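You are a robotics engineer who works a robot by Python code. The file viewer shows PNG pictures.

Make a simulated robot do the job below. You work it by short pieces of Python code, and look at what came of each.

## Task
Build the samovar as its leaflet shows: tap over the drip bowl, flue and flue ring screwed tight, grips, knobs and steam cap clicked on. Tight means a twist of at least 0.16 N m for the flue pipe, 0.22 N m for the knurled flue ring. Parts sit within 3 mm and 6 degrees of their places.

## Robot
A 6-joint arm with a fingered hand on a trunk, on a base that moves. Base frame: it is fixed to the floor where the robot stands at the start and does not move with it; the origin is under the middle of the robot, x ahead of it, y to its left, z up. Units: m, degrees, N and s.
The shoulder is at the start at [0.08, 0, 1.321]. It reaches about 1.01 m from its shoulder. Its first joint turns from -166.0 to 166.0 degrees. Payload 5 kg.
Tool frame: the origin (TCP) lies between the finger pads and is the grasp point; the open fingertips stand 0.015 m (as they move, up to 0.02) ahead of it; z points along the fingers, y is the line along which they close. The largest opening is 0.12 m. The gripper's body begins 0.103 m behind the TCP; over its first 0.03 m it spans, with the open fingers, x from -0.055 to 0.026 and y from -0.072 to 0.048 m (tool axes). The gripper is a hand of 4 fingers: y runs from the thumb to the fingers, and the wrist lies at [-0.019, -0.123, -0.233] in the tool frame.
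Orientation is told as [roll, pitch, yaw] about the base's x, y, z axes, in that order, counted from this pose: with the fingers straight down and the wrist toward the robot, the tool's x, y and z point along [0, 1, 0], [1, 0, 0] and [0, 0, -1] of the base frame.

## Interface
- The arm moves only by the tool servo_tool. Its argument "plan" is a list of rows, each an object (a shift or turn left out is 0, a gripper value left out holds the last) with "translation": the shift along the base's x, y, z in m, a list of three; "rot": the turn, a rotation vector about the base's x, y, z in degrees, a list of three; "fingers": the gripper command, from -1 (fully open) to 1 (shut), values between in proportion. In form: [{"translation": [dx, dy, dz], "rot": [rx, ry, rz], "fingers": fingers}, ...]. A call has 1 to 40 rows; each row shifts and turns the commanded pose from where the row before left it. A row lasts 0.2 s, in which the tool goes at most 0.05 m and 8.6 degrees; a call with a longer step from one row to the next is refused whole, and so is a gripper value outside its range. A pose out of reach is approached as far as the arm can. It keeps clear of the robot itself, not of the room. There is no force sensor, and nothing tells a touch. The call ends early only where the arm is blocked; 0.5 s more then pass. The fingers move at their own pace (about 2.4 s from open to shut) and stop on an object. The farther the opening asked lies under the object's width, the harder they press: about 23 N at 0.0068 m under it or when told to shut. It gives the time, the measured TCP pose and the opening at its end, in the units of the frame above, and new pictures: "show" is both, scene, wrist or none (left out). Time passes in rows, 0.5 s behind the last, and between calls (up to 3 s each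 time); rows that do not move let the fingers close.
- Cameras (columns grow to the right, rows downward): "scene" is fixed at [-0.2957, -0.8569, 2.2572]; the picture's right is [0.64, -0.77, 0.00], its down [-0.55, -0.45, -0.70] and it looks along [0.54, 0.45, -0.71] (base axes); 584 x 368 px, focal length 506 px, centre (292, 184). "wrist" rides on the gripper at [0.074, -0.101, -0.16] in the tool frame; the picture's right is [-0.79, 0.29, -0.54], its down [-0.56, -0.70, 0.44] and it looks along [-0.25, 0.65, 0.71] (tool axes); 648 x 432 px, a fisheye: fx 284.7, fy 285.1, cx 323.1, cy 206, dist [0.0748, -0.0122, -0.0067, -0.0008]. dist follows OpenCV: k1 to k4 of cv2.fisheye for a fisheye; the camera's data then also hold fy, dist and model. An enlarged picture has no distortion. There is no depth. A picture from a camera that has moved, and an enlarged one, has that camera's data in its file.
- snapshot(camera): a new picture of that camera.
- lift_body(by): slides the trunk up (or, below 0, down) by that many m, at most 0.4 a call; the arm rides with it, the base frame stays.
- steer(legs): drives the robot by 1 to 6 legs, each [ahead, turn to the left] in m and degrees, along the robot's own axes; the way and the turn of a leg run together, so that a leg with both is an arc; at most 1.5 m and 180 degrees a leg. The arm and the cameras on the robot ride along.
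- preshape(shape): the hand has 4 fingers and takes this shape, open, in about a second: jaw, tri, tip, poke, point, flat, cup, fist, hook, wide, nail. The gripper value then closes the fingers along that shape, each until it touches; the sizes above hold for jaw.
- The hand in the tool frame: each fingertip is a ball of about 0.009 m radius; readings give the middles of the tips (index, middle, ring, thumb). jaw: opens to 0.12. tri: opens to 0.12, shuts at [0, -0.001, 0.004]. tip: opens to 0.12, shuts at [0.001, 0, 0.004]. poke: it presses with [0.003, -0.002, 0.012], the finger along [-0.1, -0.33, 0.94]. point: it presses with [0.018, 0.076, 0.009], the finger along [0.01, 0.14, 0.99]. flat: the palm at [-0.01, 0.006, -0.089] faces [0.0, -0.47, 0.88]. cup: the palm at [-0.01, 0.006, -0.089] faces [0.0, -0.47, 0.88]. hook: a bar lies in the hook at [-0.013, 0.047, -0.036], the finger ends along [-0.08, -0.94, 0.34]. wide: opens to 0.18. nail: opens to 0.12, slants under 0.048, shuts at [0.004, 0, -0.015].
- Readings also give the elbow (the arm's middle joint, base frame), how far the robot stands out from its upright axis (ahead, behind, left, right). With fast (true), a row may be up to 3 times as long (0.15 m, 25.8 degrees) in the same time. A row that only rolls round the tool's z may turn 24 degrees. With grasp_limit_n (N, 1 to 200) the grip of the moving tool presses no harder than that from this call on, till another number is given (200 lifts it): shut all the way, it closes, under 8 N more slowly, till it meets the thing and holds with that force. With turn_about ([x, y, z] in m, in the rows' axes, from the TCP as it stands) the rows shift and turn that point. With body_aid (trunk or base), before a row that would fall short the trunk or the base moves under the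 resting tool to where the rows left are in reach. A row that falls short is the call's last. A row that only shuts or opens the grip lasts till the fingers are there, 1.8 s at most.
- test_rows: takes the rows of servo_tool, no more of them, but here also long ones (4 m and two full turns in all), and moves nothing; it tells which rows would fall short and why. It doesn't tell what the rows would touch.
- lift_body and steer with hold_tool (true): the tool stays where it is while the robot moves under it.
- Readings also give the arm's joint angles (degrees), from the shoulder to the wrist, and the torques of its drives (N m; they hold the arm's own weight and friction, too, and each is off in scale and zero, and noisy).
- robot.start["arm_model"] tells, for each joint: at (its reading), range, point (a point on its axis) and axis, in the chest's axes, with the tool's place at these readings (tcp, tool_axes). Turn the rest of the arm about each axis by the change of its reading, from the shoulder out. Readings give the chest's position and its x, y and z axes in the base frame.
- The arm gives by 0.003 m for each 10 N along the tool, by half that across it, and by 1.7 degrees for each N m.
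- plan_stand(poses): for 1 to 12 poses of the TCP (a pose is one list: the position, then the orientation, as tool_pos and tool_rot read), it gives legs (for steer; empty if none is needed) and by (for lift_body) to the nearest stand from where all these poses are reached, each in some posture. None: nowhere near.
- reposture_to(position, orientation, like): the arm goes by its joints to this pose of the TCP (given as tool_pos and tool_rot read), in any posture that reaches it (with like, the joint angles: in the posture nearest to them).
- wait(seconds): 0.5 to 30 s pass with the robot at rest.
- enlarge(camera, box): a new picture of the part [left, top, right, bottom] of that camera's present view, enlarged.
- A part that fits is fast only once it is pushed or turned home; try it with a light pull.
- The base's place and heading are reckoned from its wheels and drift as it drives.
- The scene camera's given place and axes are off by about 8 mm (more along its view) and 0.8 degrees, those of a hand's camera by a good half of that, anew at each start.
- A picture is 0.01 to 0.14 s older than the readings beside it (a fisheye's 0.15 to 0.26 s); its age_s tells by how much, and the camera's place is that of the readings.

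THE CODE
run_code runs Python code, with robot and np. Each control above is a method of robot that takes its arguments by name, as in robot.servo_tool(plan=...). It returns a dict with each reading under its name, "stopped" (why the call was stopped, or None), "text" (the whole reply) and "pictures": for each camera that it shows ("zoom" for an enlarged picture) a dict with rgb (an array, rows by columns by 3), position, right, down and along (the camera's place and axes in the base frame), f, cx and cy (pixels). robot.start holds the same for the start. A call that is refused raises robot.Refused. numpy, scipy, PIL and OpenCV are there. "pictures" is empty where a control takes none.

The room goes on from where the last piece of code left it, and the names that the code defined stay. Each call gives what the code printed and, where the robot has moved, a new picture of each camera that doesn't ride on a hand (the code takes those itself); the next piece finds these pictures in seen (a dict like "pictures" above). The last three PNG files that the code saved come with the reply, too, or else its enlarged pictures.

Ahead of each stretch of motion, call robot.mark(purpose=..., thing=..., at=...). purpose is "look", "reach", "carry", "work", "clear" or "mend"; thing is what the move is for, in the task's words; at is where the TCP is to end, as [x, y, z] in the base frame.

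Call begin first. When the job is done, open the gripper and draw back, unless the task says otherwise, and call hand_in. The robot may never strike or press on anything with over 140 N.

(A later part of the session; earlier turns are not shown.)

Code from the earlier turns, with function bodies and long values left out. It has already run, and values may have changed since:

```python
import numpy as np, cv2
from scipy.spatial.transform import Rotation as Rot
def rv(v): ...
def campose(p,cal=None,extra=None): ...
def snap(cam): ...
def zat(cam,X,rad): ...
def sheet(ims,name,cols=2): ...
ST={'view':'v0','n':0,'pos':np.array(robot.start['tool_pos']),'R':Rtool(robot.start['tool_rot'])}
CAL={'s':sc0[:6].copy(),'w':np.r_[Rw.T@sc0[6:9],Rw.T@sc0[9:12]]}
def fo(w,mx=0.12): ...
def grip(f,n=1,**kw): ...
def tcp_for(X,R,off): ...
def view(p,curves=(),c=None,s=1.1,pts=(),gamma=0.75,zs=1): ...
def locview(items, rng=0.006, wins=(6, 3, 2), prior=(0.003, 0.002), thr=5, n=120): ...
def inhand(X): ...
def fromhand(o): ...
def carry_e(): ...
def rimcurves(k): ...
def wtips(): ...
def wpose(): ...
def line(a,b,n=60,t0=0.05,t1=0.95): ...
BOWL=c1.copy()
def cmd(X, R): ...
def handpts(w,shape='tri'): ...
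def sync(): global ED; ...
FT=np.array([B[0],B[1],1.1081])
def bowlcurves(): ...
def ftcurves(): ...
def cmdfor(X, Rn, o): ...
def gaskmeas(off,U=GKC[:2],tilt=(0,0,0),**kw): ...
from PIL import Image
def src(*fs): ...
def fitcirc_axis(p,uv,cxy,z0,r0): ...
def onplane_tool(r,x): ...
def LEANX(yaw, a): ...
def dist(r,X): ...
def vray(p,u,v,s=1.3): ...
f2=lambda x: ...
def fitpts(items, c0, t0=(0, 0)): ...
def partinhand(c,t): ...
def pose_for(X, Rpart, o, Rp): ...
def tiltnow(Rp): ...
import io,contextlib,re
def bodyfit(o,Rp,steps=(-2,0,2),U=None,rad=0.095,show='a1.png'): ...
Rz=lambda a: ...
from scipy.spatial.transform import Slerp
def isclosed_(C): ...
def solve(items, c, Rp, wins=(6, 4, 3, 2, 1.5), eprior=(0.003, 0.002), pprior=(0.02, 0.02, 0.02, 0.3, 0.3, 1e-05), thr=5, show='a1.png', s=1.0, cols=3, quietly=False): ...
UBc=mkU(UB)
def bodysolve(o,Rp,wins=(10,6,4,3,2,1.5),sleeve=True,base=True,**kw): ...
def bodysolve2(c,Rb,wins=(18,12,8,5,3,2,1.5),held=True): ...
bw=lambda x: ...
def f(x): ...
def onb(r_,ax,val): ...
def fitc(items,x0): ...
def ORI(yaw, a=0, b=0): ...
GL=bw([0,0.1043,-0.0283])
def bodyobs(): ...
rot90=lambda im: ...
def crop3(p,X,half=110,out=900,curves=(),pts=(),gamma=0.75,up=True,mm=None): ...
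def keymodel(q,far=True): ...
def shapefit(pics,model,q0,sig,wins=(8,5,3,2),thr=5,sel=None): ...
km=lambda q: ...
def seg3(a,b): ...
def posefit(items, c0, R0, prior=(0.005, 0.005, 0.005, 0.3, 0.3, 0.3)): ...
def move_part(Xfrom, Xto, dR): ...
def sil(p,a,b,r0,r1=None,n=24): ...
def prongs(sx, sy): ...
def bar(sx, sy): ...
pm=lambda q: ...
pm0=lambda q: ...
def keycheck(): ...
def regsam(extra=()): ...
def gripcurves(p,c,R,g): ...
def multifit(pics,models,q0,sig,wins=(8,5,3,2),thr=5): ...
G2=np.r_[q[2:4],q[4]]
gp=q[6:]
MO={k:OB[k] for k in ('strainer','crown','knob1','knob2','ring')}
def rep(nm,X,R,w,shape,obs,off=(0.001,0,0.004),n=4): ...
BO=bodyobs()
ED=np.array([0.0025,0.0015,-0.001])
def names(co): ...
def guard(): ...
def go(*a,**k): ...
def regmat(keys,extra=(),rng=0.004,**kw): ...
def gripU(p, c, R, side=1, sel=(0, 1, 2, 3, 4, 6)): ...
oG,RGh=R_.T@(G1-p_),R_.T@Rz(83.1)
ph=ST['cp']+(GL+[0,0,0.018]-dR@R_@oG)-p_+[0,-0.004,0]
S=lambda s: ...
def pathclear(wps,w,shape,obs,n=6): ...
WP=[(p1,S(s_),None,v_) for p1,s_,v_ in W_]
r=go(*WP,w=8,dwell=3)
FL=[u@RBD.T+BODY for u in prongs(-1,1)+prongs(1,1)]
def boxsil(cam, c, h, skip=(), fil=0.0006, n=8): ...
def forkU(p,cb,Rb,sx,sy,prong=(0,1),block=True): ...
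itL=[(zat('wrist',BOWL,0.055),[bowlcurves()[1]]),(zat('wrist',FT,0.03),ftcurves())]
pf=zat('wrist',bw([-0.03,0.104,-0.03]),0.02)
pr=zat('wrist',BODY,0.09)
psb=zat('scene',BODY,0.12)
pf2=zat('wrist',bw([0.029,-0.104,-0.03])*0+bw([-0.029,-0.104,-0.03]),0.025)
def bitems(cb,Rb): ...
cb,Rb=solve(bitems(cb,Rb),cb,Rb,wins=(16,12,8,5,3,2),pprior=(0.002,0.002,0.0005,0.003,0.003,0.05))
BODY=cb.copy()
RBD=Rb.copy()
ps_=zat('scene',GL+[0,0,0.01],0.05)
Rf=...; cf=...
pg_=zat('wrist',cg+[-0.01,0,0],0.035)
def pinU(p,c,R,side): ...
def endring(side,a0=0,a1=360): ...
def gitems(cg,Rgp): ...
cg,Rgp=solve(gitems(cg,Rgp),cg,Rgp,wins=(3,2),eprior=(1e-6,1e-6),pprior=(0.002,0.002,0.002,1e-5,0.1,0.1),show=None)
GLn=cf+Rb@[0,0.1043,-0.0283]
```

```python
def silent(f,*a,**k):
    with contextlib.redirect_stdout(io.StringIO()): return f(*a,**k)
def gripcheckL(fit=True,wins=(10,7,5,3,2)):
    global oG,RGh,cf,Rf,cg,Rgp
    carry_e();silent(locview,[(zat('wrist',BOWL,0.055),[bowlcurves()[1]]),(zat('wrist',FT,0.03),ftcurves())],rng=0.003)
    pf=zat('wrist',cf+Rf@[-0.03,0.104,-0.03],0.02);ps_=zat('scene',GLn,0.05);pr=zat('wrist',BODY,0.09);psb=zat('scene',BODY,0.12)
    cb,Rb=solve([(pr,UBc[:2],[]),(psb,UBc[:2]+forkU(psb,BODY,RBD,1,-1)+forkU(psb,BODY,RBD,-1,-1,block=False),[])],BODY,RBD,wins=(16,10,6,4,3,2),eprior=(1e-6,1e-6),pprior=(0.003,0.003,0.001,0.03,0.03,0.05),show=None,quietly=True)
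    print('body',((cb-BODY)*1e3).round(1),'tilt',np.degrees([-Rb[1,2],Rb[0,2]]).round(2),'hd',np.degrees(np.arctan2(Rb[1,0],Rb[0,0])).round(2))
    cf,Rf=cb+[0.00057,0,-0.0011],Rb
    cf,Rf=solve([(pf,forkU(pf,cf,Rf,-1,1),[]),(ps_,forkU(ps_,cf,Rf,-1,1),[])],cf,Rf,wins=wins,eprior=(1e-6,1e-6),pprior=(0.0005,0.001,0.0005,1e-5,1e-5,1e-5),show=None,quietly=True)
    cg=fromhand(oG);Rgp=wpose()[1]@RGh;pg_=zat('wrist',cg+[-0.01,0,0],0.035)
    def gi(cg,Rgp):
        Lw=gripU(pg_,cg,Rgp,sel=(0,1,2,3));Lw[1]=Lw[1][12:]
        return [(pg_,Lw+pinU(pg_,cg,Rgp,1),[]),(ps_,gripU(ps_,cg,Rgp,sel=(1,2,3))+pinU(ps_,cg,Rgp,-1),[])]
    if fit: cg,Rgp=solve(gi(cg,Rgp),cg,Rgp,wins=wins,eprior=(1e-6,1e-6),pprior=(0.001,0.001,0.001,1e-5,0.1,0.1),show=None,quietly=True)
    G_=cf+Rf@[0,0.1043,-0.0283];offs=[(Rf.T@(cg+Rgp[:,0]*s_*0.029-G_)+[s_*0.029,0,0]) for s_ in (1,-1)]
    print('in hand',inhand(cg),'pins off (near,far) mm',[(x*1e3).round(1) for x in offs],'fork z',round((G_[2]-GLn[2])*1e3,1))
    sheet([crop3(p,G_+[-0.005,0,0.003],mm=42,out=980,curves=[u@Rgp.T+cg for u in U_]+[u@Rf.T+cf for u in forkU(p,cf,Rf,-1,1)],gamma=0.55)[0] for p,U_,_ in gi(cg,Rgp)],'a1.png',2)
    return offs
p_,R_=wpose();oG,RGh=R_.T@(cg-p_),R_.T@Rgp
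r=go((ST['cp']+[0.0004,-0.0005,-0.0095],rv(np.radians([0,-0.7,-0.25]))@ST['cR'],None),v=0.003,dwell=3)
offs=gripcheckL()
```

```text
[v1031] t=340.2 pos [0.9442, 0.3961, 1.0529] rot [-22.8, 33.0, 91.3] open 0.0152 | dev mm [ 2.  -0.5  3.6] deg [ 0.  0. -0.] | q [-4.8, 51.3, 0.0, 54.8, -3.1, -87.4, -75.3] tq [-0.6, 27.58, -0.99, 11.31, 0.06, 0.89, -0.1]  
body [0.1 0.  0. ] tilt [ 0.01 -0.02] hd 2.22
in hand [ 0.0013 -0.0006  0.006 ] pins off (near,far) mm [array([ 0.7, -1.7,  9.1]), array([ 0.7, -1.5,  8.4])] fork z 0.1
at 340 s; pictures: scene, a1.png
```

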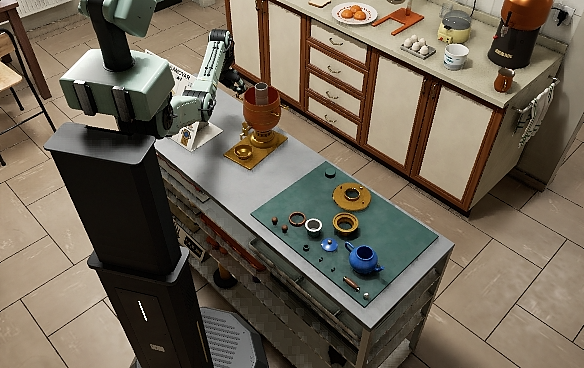

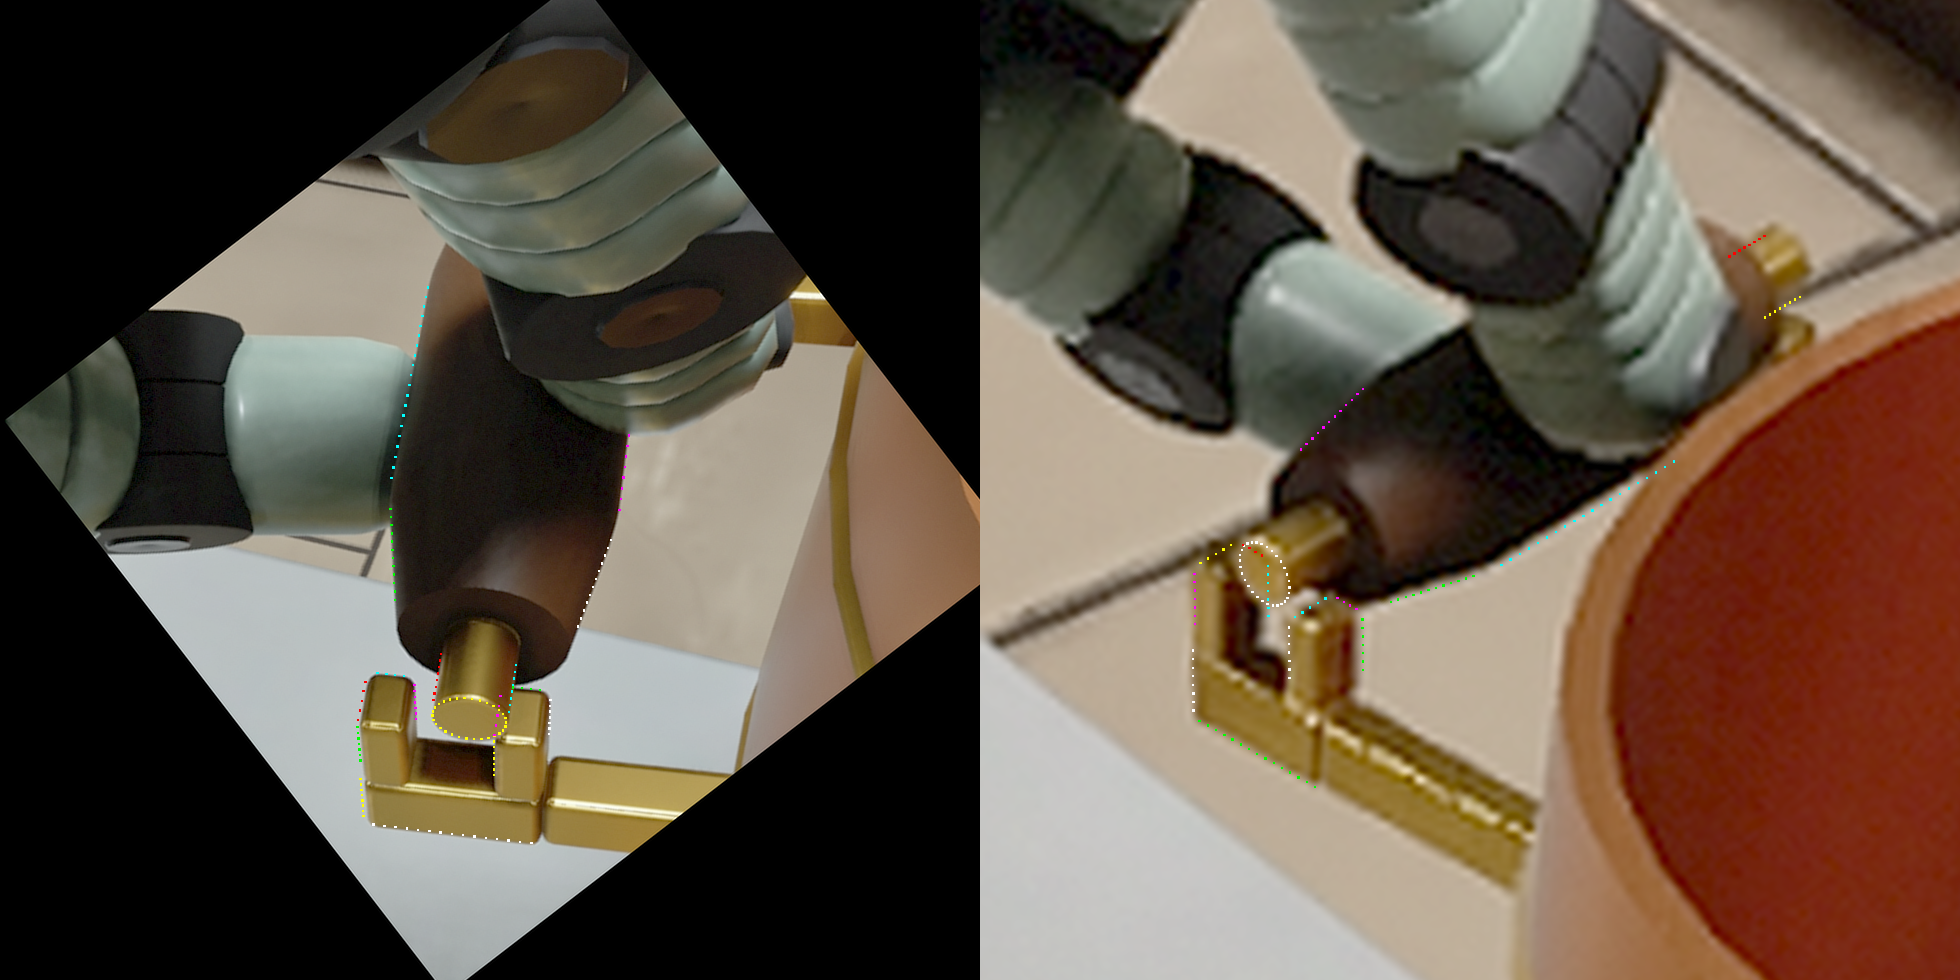

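```python
p0_=ST['cp'].copy()
r=go((p0_+[-0.0005,0.0013,-0.001],ST['cR'],None,0.0008),(p0_+[-0.0005,0.0013,-0.0045],ST['cR'],None),v=0.0012,dwell=3)
offs=gripcheckL()
```

```text
[v1032] t=342.5 pos [0.9438, 0.3985, 1.0466] rot [-22.8, 33.0, 91.3] open 0.0152 | dev mm [2.1 0.6 1.8] deg [ 0.  0. -0.] | q [-5.0, 51.3, 0.0, 54.1, -3.1, -86.7, -75.1] tq [-0.21, 27.54, -1.08, 12.33, 0.11, 0.81, -0.08]  
body [ 0.3  0.  -0. ] tilt [0.02 0.01] hd 2.28
in hand [ 0.0013 -0.0007  0.0059] pins off (near,far) mm [array([-0.2,  0.5,  4.5]), array([-0.2,  0.5,  4.7])] fork z -0.1
at 343 s; pictures: scene, a1.png
```

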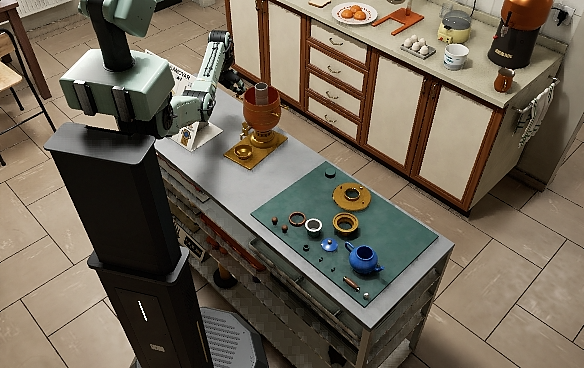

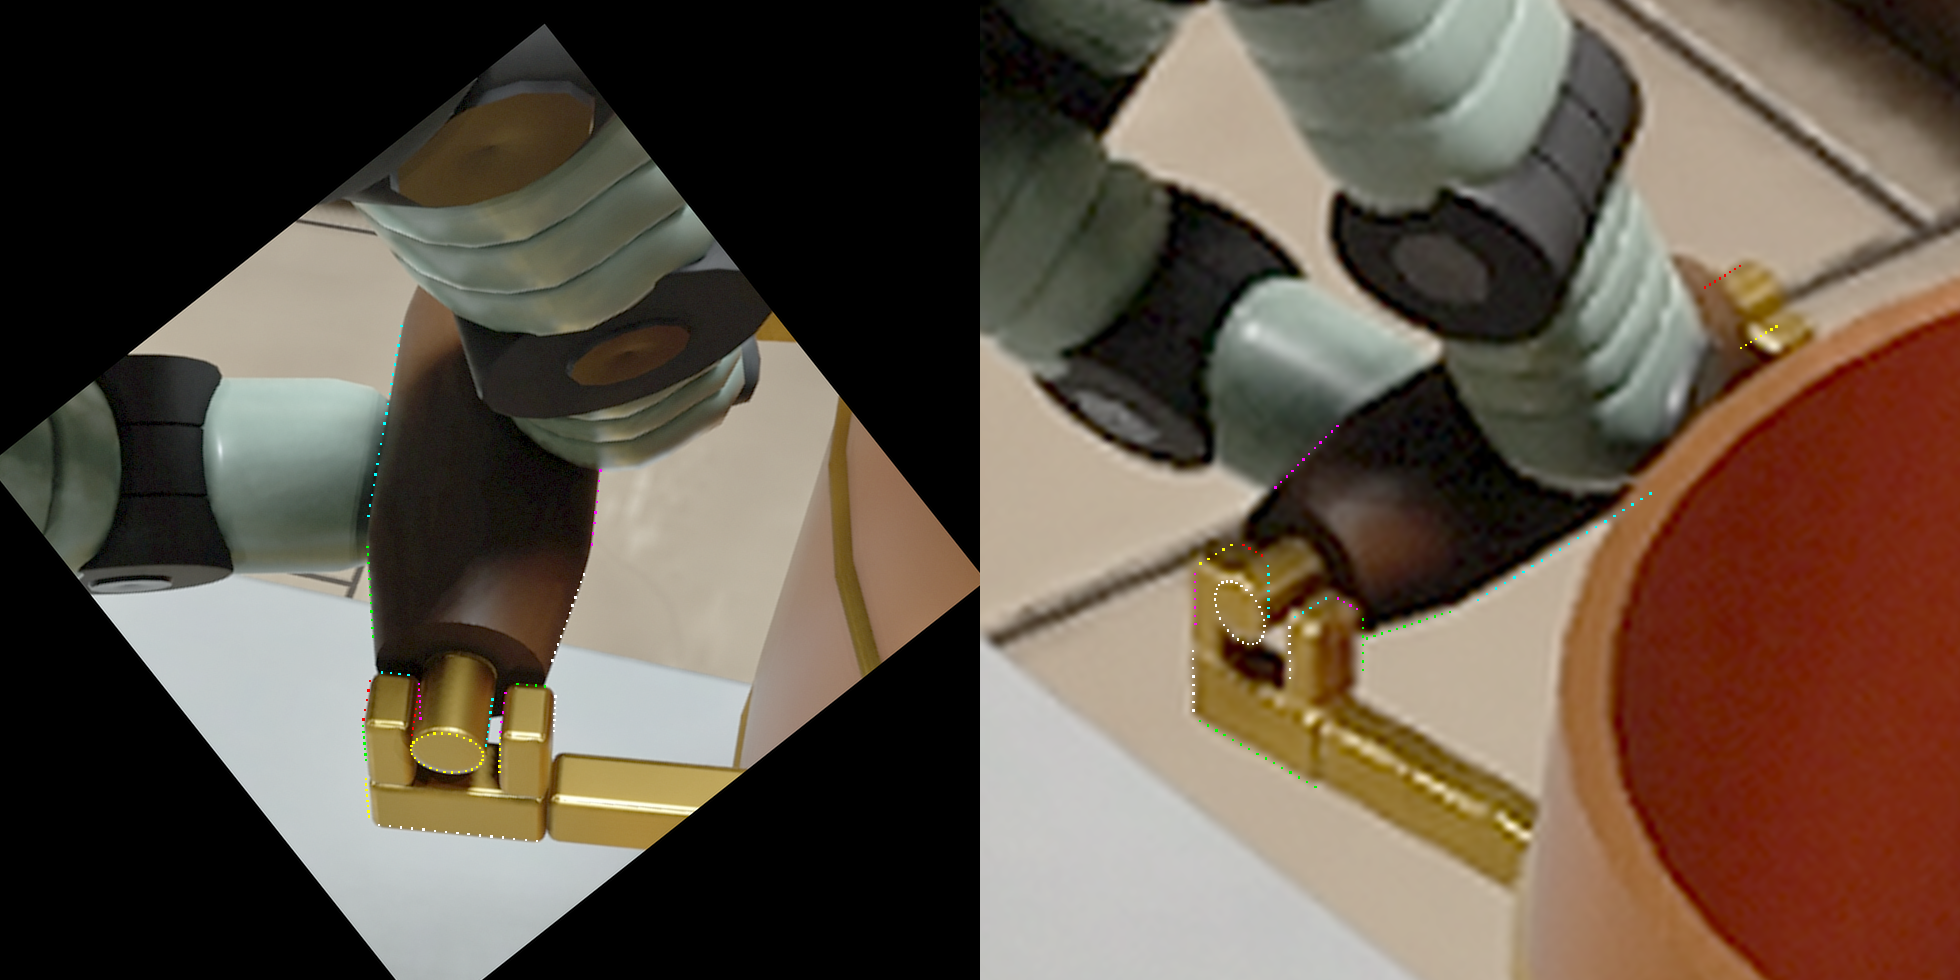

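```python
robot.mark(purpose='work',thing='wooden grip',at=[float(x) for x in ST['cp']-[0,0,0.008]])
r=go((ST['cp']+[0,-0.0002,-0.0052],ST['cR'],None),v=0.0012,dwell=3);print(r['fingertips'])
offs=gripcheckL()
```

```text
[v1033] t=344.6 pos [0.9425, 0.3976, 1.0438] rot [-22.8, 33.0, 91.3] open 0.0149 | dev mm [ 0.8 -0.1  4.2] deg [ 0.  0. -0.] | q [-4.9, 51.0, 0.0, 54.0, -3.1, -86.3, -75.2] tq [1.25, 26.57, -0.94, 10.44, -0.14, 0.31, 0.05]  
[[0.0012, 0.0144, 0.004], [-0.0115, -0.0029, -0.0704], [-0.0332, -0.0051, -0.0776], [-0.0003, -0.0157, 0.0023]]
body [ 0.3 -0.  -0.1] tilt [0.07 0.03] hd 2.5
in hand [0.002  0.0006 0.0072] pins off (near,far) mm [array([-0.2, -0. , -0.3]), array([-0.3,  0.5, -4.2])] fork z 0.1
at 345 s; pictures: scene, a1.png
```

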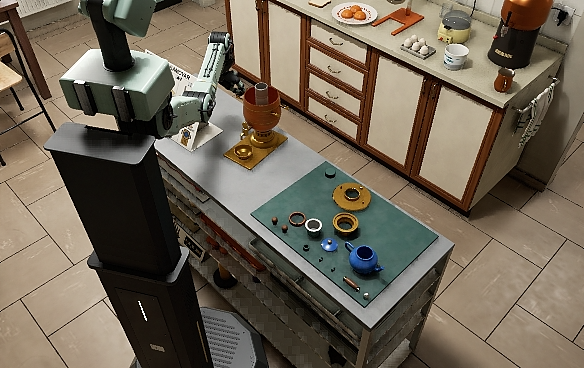

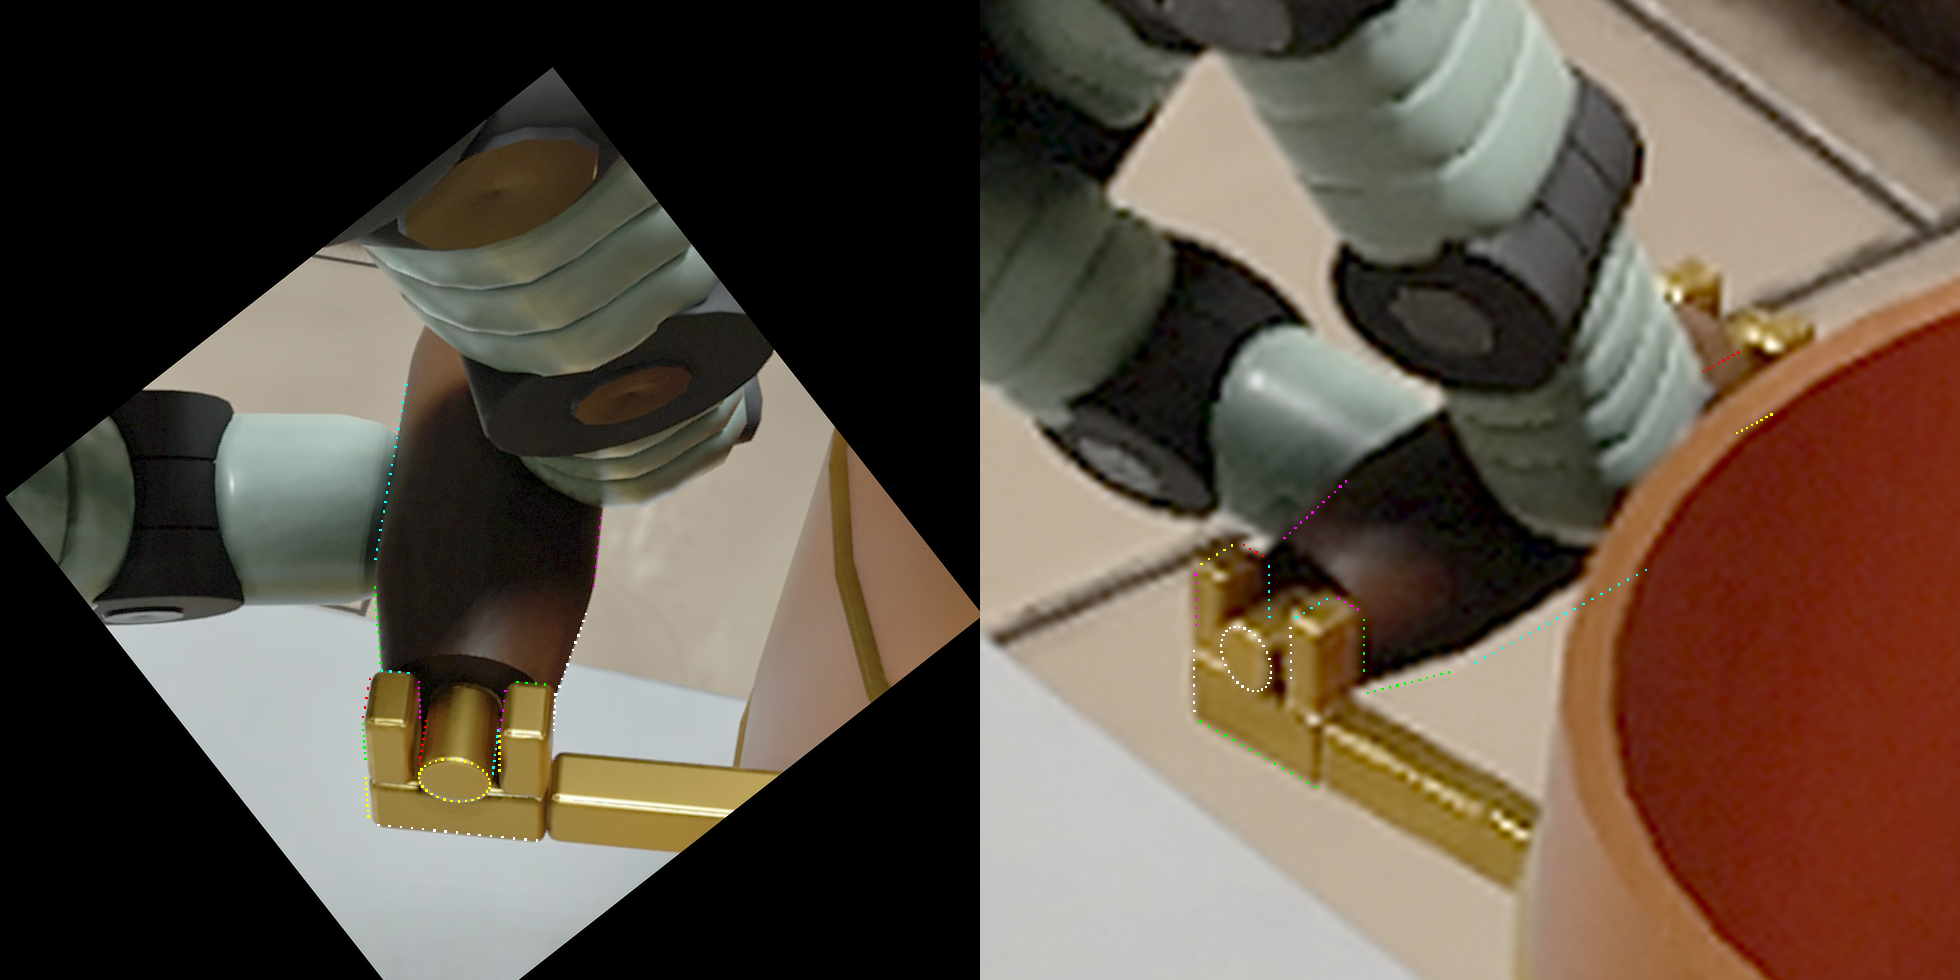

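```python
r=go((ST['cp']+[0,0,0.0038],ST['cR'],None),v=0.0012,dwell=3);print(r['fingertips'])
offs=gripcheckL(fit=False)
```

```text
[v1034] t=346.5 pos [0.9426, 0.3969, 1.0453] rot [-22.7, 33.0, 91.3] open 0.0152 | dev mm [ 0.9 -0.8  1.9] deg [ 0.   0.1 -0.1] | q [-4.9, 51.0, 0.0, 54.3, -3.1, -86.6, -75.2] tq [-1.0, 30.09, -1.39, 11.82, 0.25, 1.18, -0.09]  
[[0.0012, 0.0144, 0.004], [-0.0115, -0.0029, -0.0704], [-0.0332, -0.0051, -0.0776], [0.0007, -0.0146, 0.0029]]
body [-0.6 -1.6  0.5] tilt [ 0.62 -0.4 ] hd 2.16
in hand [ 0.0012 -0.0005  0.0062] pins off (near,far) mm [array([0.3, 0.3, 0.5]), array([ 0.3,  0.5, -0.2])] fork z 1.5
at 347 s; pictures: scene, a1.png
```

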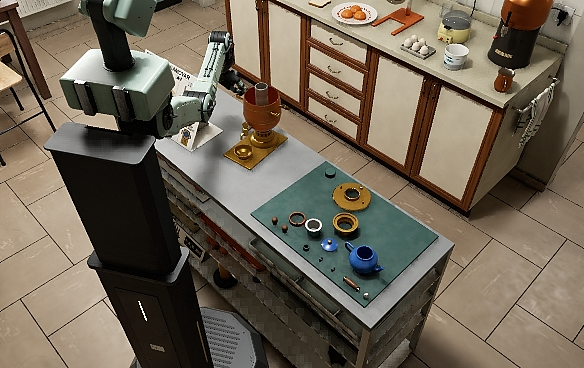

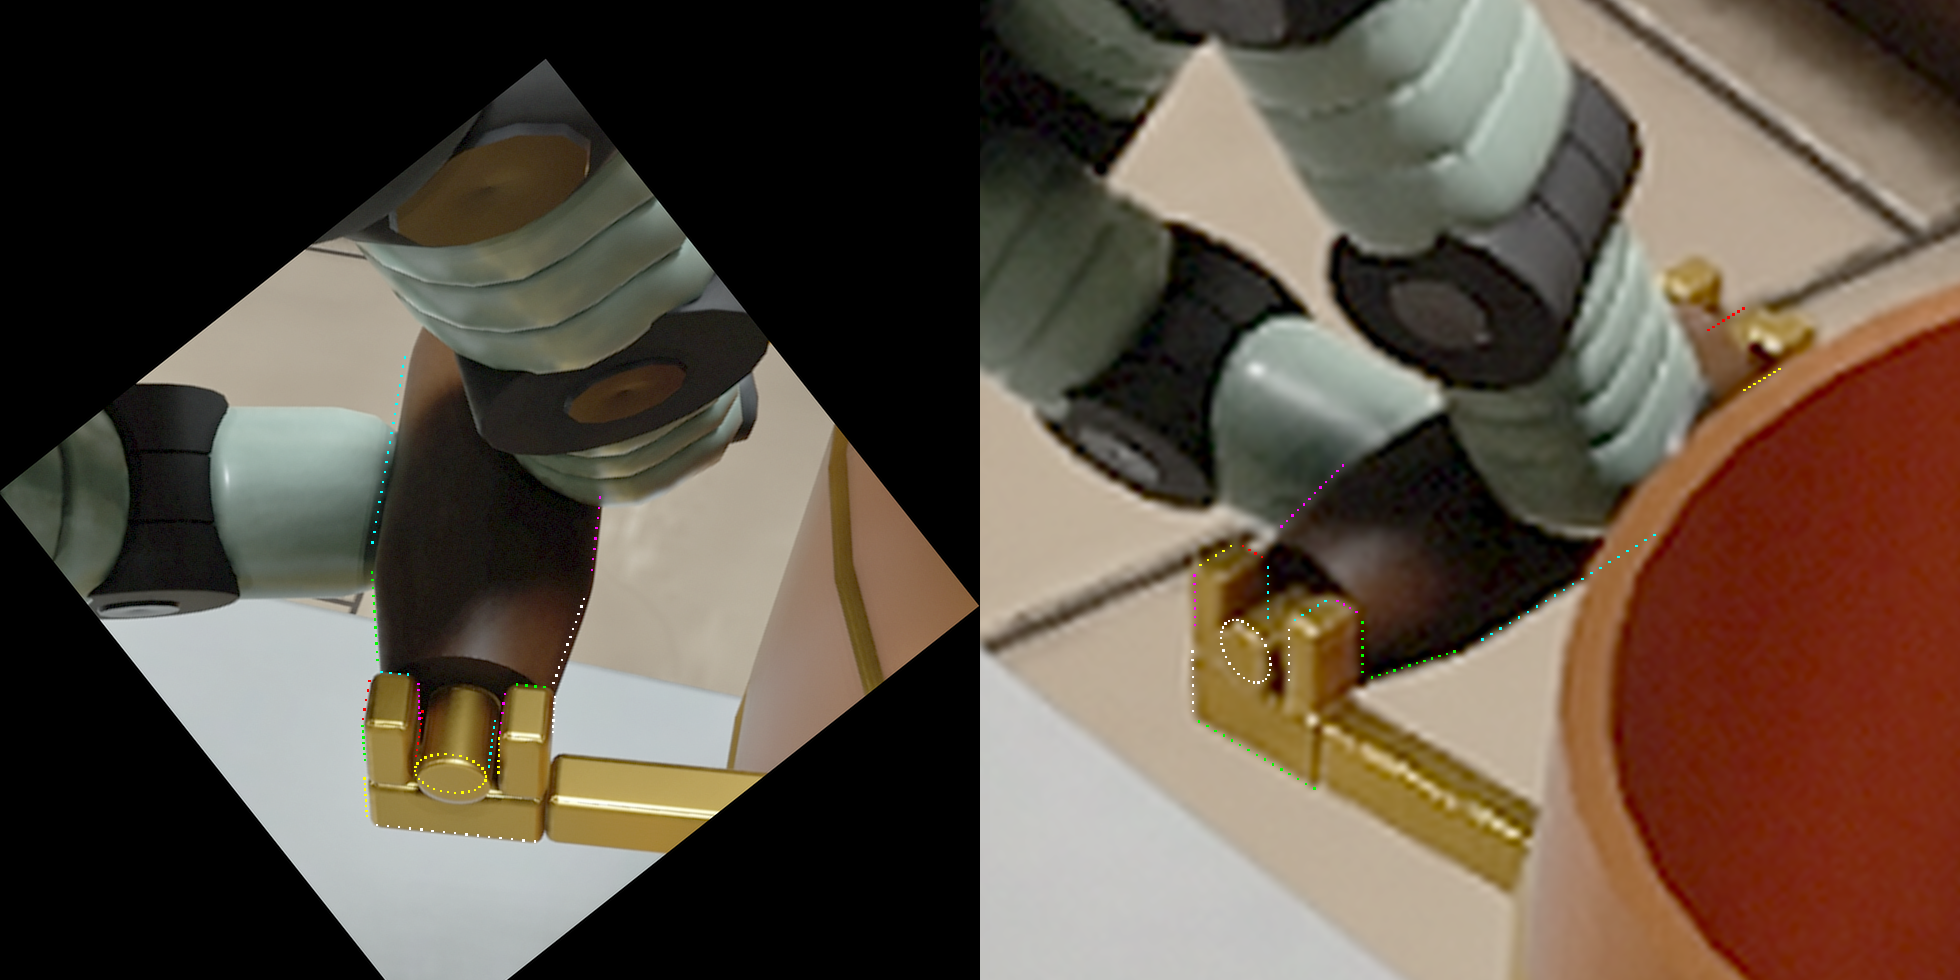

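```python
r=go((ST['cp']+[0,0.0003,-0.003],ST['cR'],None),v=0.0012,dwell=1)
robot.mark(purpose='clear',thing='wooden grip',at=[float(x) for x in ST['cp']])
r=grip(fo(0.027),n=2);print(r['fingertips'])
offs=gripcheckL(fit=False)
```

```text
[v1035] t=347.8 pos [0.9441, 0.3976, 1.0425] rot [-22.8, 33.0, 91.3] open 0.0152 | dev mm [ 2.4 -0.4  2.1] deg [ 0.  0. -0.] | q [-4.9, 51.2, 0.0, 53.7, -3.2, -86.1, -75.1] tq [-0.12, 27.4, -1.61, 11.99, 0.14, 0.87, -0.03]  
[v1036] t=349.4 pos [0.9431, 0.3976, 1.0416] rot [-22.8, 33.0, 91.3] open 0.0287 | dev mm [ 1.4 -0.4  1.2] deg [ 0.  0. -0.] | q [-4.9, 51.2, 0.0, 53.5, -3.1, -86.0, -75.1] tq [-1.17, 27.53, -1.23, 10.48, 0.11, 0.92, -0.04]  
[[0.0009, 0.0228, 0.0049], [-0.0109, -0.0044, -0.0559], [-0.0328, -0.0082, -0.0662], [0.0003, -0.0239, 0.003]]
body [0.4 0.2 0. ] tilt [-0.02  0.02] hd 2.28
in hand [ 0.0012 -0.0005  0.0062] pins off (near,far) mm [array([ 0.2,  0.2, -0.8]), array([ 0.2,  0.2, -1. ])] fork z 0.0
at 349 s; pictures: scene, a1.png
```

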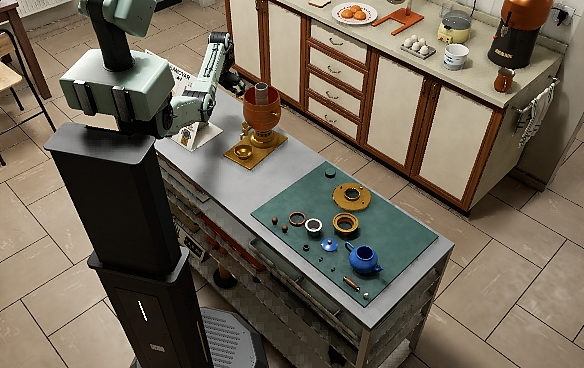

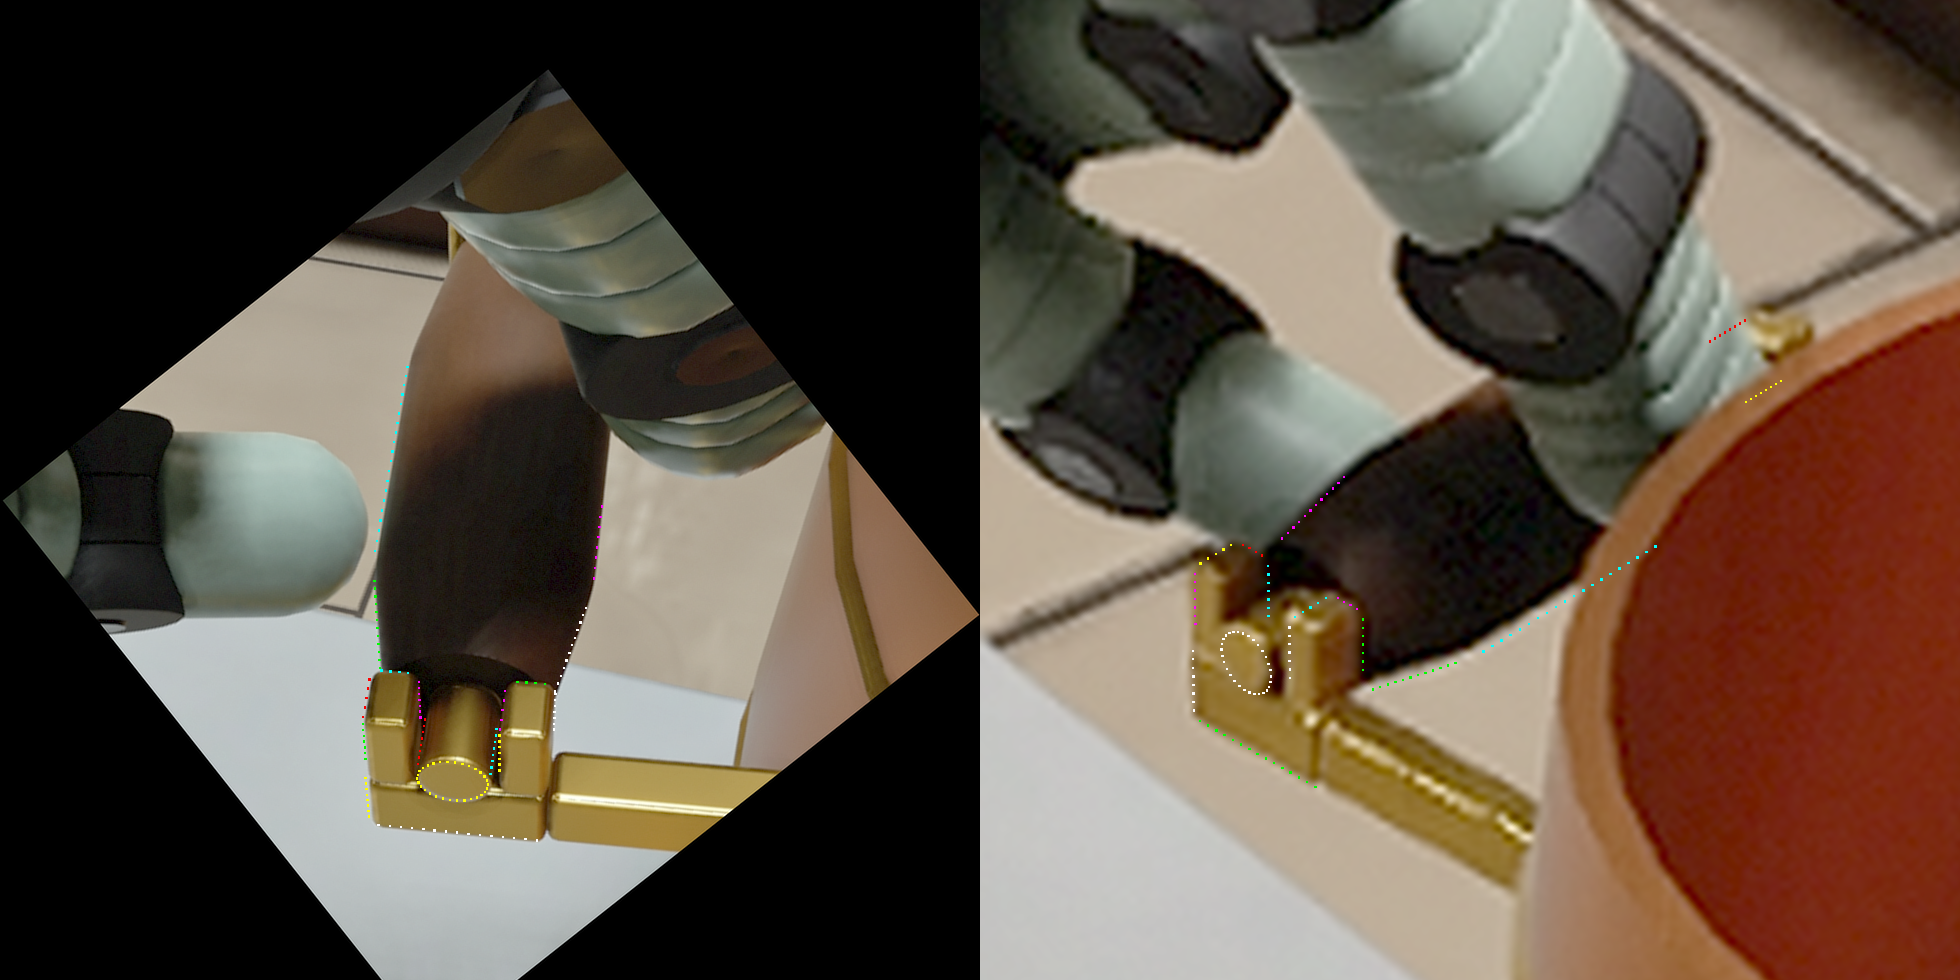

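```python
pw,Rw=wpose()
Xi=fromhand(np.array([0.002,0.04,-0.025]));pi_=zat('wrist',Xi,0.045)
H=handpts(0.0287,'tip')['index'];pts=[fromhand(np.array(l[0])+[0.0095,0,0]) for l in H]
print(np.round([l[0] for l in H],3))
im,ri=crop3(pi_,Xi,mm=45,out=1000,pts=pts,gamma=0.45,up=False);im.save('a1.png')
```

```text
[[ 0.003  0.023  0.005]
 [ 0.003  0.029 -0.002]
 [ 0.003  0.034 -0.008]
 [ 0.003  0.034 -0.008]
 [ 0.003  0.039 -0.017]
 [ 0.003  0.044 -0.025]
 [ 0.003  0.048 -0.034]
 [ 0.003  0.053 -0.042]
 [ 0.003  0.053 -0.042]
 [ 0.003  0.049 -0.051]
 [ 0.003  0.045 -0.061]
 [ 0.003  0.041 -0.07 ]
 [ 0.003  0.037 -0.079]
 [ 0.003  0.033 -0.088]]
at 349 s; pictures: a1.png
```

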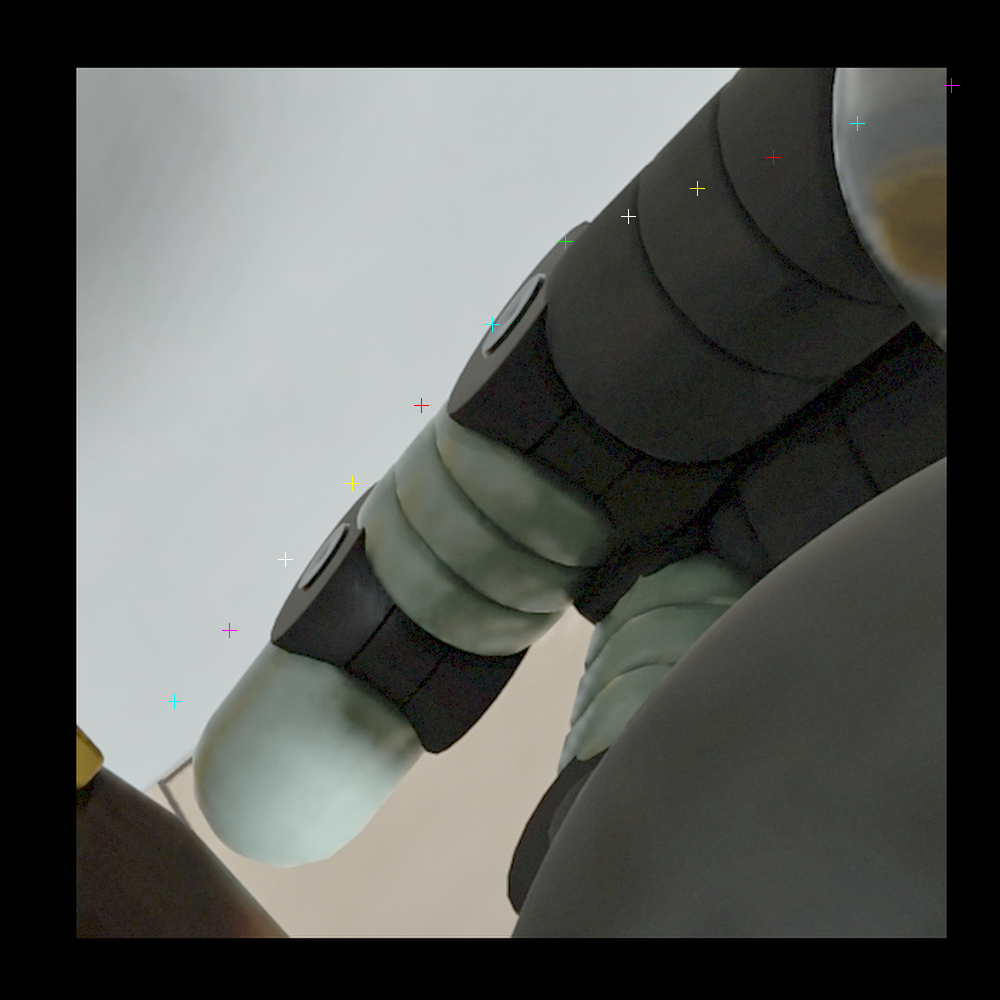

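```python
for h in (0.009,0.010,0.011,0.012,0.013,0.014): print(h,'DIP',onplane_tool(ri(323,557),h),'PIP',onplane_tool(ri(514,314),h))
print('tip',onplane_tool(ri(290,775),0.0009))
for a,b,ax_ in ((10,-18,-0.005),(12,-18,-0.005),(12,-15,-0.003),(8,-20,-0.006)):
    R_=ORI(-6.9,a,b);X=G2+Rz(83.1)[:,0]*ax_-Rz(-6.9)[:,0]*0.001
    rep('G2 %d %d'%(a,b),X,R_,0.028,'tip',MO,off=(0.001,0,0.0042+0.023*np.sin(np.radians(a))))
```

```text
0.009 DIP [ 0.009   0.0372 -0.0081] PIP [ 0.009   0.0554 -0.0303]
0.01 DIP [ 0.01    0.0351 -0.0104] PIP [ 0.01    0.0531 -0.0322]
0.011 DIP [ 0.011   0.0331 -0.0126] PIP [ 0.011   0.0508 -0.0341]
0.012 DIP [ 0.012   0.031  -0.0149] PIP [ 0.012   0.0485 -0.0361]
0.013 DIP [ 0.013   0.029  -0.0172] PIP [ 0.013   0.0462 -0.038 ]
0.014 DIP [ 0.014   0.0269 -0.0194] PIP [ 0.014   0.0438 -0.0399]
tip [0.0009 0.0204 0.0005]
G2 10 -18 [ 0.566 -0.43   0.845] [103.  38.   0.  35.  51. -79. -80.] 0.0 [(('thumb', 'mat'), 2), (('index', 'tp1'), 7), (('index', 'tp2'), 7), (('index', 'mat'), 9)]
G2 12 -18 [ 0.566 -0.43   0.845] [104.  38.   0.  34.  53. -79. -82.] 0.0 [(('thumb', 'mat'), 2), (('index', 'tp1'), 8), (('index', 'tp2'), 9), (('index', 'mat'), 11)]
G2 12 -15 [ 0.566 -0.428  0.845] [104.  33.   0.  43.  52. -79. -80.] 0.0 [(('thumb', 'mat'), 2), (('index', 'tp1'), 6), (('index', 'tp2'), 7), (('index', 'tp3'), 9)]
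G2 8 -20 [ 0.567 -0.431  0.844] [103.  41.   0.  28.  50. -79. -80.] 0.0 [(('thumb', 'mat'), 2), (('index', 'tp1'), 6), (('index', 'tp2'), 7), (('index', 'mat'), 8)]
at 349 s; pictures: none, as the robot has not moved
```

```python
sync();ED_sam=ED.copy()
Rg2=ORI(-6.9,10,-18);offG2=np.array([0.0012,-0.0005,0.0084]);XG2=G2+Rz(83.1)[:,0]*(-0.005)-Rz(-6.9)[:,0]*0.0005
ED=np.array([0.0027,0.0,-0.001]);pg=tcp_for(XG2,Rg2,offG2);hg=cmd(pg+[-0.002,0,0.028],Rg2)
p0_=ST['cp'].copy();Ra=ST['cR'].copy()
sl=Slerp([0,1],Rot.from_matrix([Ra,Rg2]));S=lambda s:sl(s).as_matrix()
W_=[(p0_-0.02*Ra[:,2]+[0,0,0.002],0,0.01),(p0_+[-0.045,-0.004,0.068],0.03,0.03),(np.array([0.81,0.24,1.10]),0.25,0.04),(np.array([0.70,-0.05,1.02]),0.6,0.04),(np.array([0.575,-0.37,0.94]),0.97,0.04),(hg,1,0.022)]
WP=[(p1,S(s_),fo(0.028),v_) for p1,s_,v_ in W_]
BO['grip']=(GLn[0],GLn[1],0.0095,GLn[2]-0.0095,GLn[2]+0.006)
pathclear(WP,0.028,'tip',{**BO,**MO})
robot.mark(purpose='reach',thing='wooden grip',at=[float(x) for x in pg])
r=go(*WP,w=8,dwell=3);print(r['fingertips'])
CAL[ST['view']]=np.r_[0.002,0.001,-0.003,0,0,0]
Image.fromarray(snap('wrist')['rgb']).resize((1296,864)).save('a2.png')
```

```text
ED [ 1.8  4.1 -3. ]
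[0.934 0.408 1.058] (('index', 'grip'), 0) q6 -89 q4 55 err 0.0
[0.897 0.394 1.108] (('index', 'grip'), 13) q6 -101 q4 61 err 0.0
[0.81 0.24 1.1 ] (('index', 'b0'), 29) q6 -111 q4 84 err 0.0
[ 0.7  -0.05  1.02] (('index', 'b0'), 82) q6 -110 q4 119 err 0.0
[ 0.575 -0.37   0.94 ] (('index', 'tp6'), 45) q6 -102 q4 77 err 0.0
[ 0.563 -0.431  0.874] (('index', 'tp2'), 14) q6 -94 q4 46 err 0.0
[v1037] t=356.5 pos [0.564, -0.4311, 0.8769] rot [18.2, -10.3, -7.2] open 0.0286 | dev mm [ 1.5 -0.6  3.2] deg [ 0.2 -0.3 -0.3] | q [103.5, 34.2, 0.0, 46.9, 50.5, -84.8, -73.7] tq [-1.39, 21.65, -1.5, 10.86, 1.82, -0.17, -0.01]  
[[0.0009, 0.0228, 0.0049], [-0.0109, -0.0044, -0.0559], [-0.0328, -0.0082, -0.0662], [0.0003, -0.0239, 0.003]]
at 357 s; pictures: scene, a2.png
```

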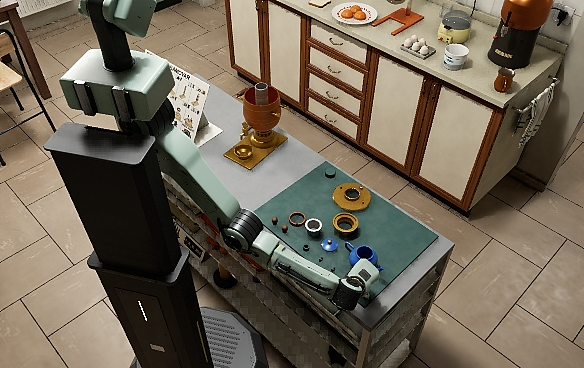

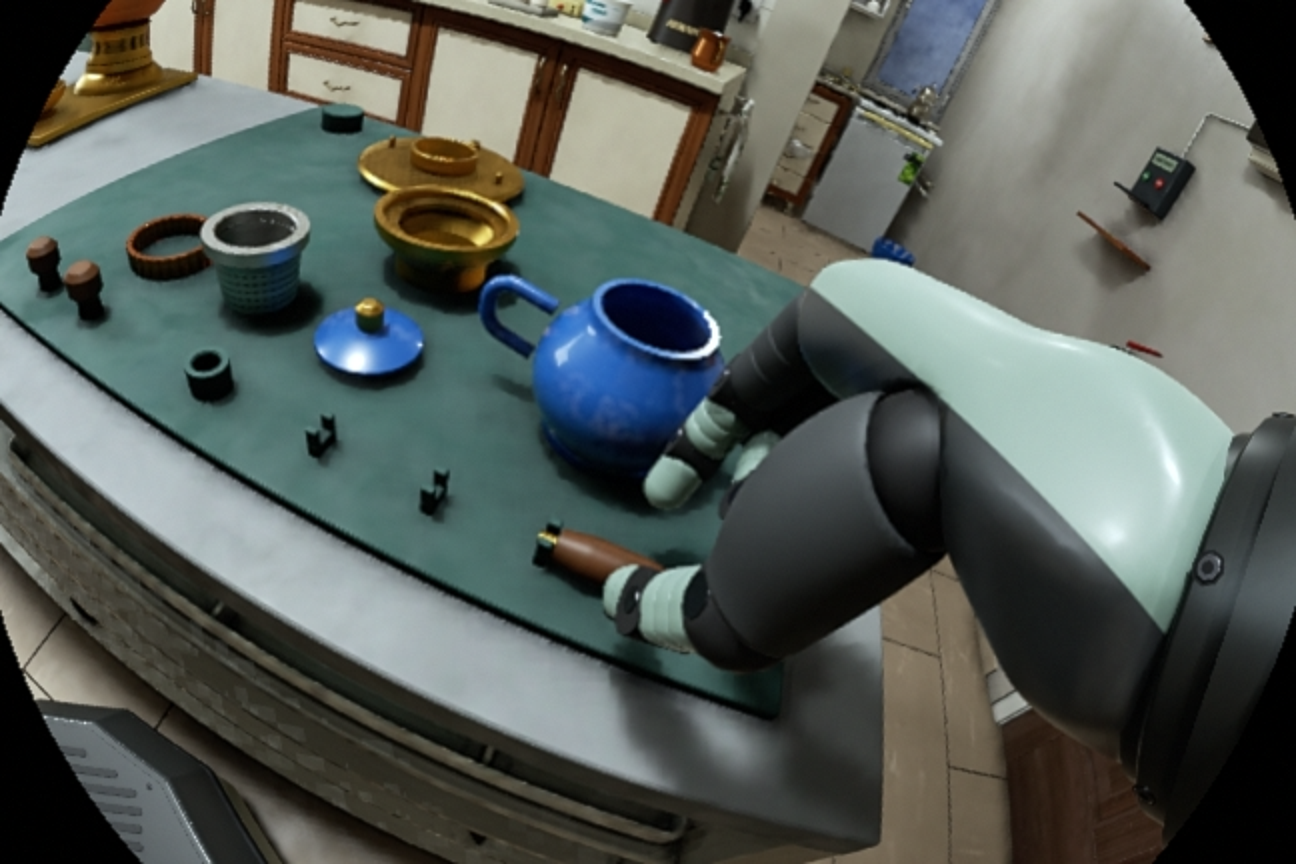

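```python
import inspect
it=regmat(['strainer','crown','teapot'])
print(wpose()[0],CAL[ST['view']])
pw=snap('wrist');
V37={'teapot':zat('wrist',[0.66,-0.40,0.87],0.1),'tlid':zat('wrist',[0.655,-0.275,0.845],0.045),'lid':zat('wrist',[0.905,-0.2,0.845],0.1),'ring':zat('wrist',[0.681,-0.108,0.835],0.045),'cap':zat('wrist',[0.56,-0.485,0.84],0.025),'grip':zat('wrist',G2,0.045),'strainer':it[0][0],'crown':it[1][0]}
Rg_=Rz(83.1)
sheet([view(V37['grip'],gripcurves(V37['grip'],G2,Rg_,gp),pts=wtips(),s=1.0),view(V37['teapot'],rimcurves('teapot'),s=1.0),view(V37['tlid'],[],s=1.0),view(V37['lid'],[],s=1.0),view(V37['ring'],[],s=1.0),view(V37['cap'],[],s=1.0)],'a1.png',3)
Image.fromarray(pw['rgb']).resize((1296,864)).save('a2.png')
```

```text
view v1037 mm [ 1.9  1.5 -2.4] deg [0.04 0.18 0.05] +- [0.2 0.1 0.1] [115, 110, 117, 106, 120, 120]
[ 0.5653 -0.4284  0.8732] [ 0.0019  0.0015 -0.0024  0.0006  0.0032  0.0009]
at 357 s; pictures: a1.png, a2.png
```

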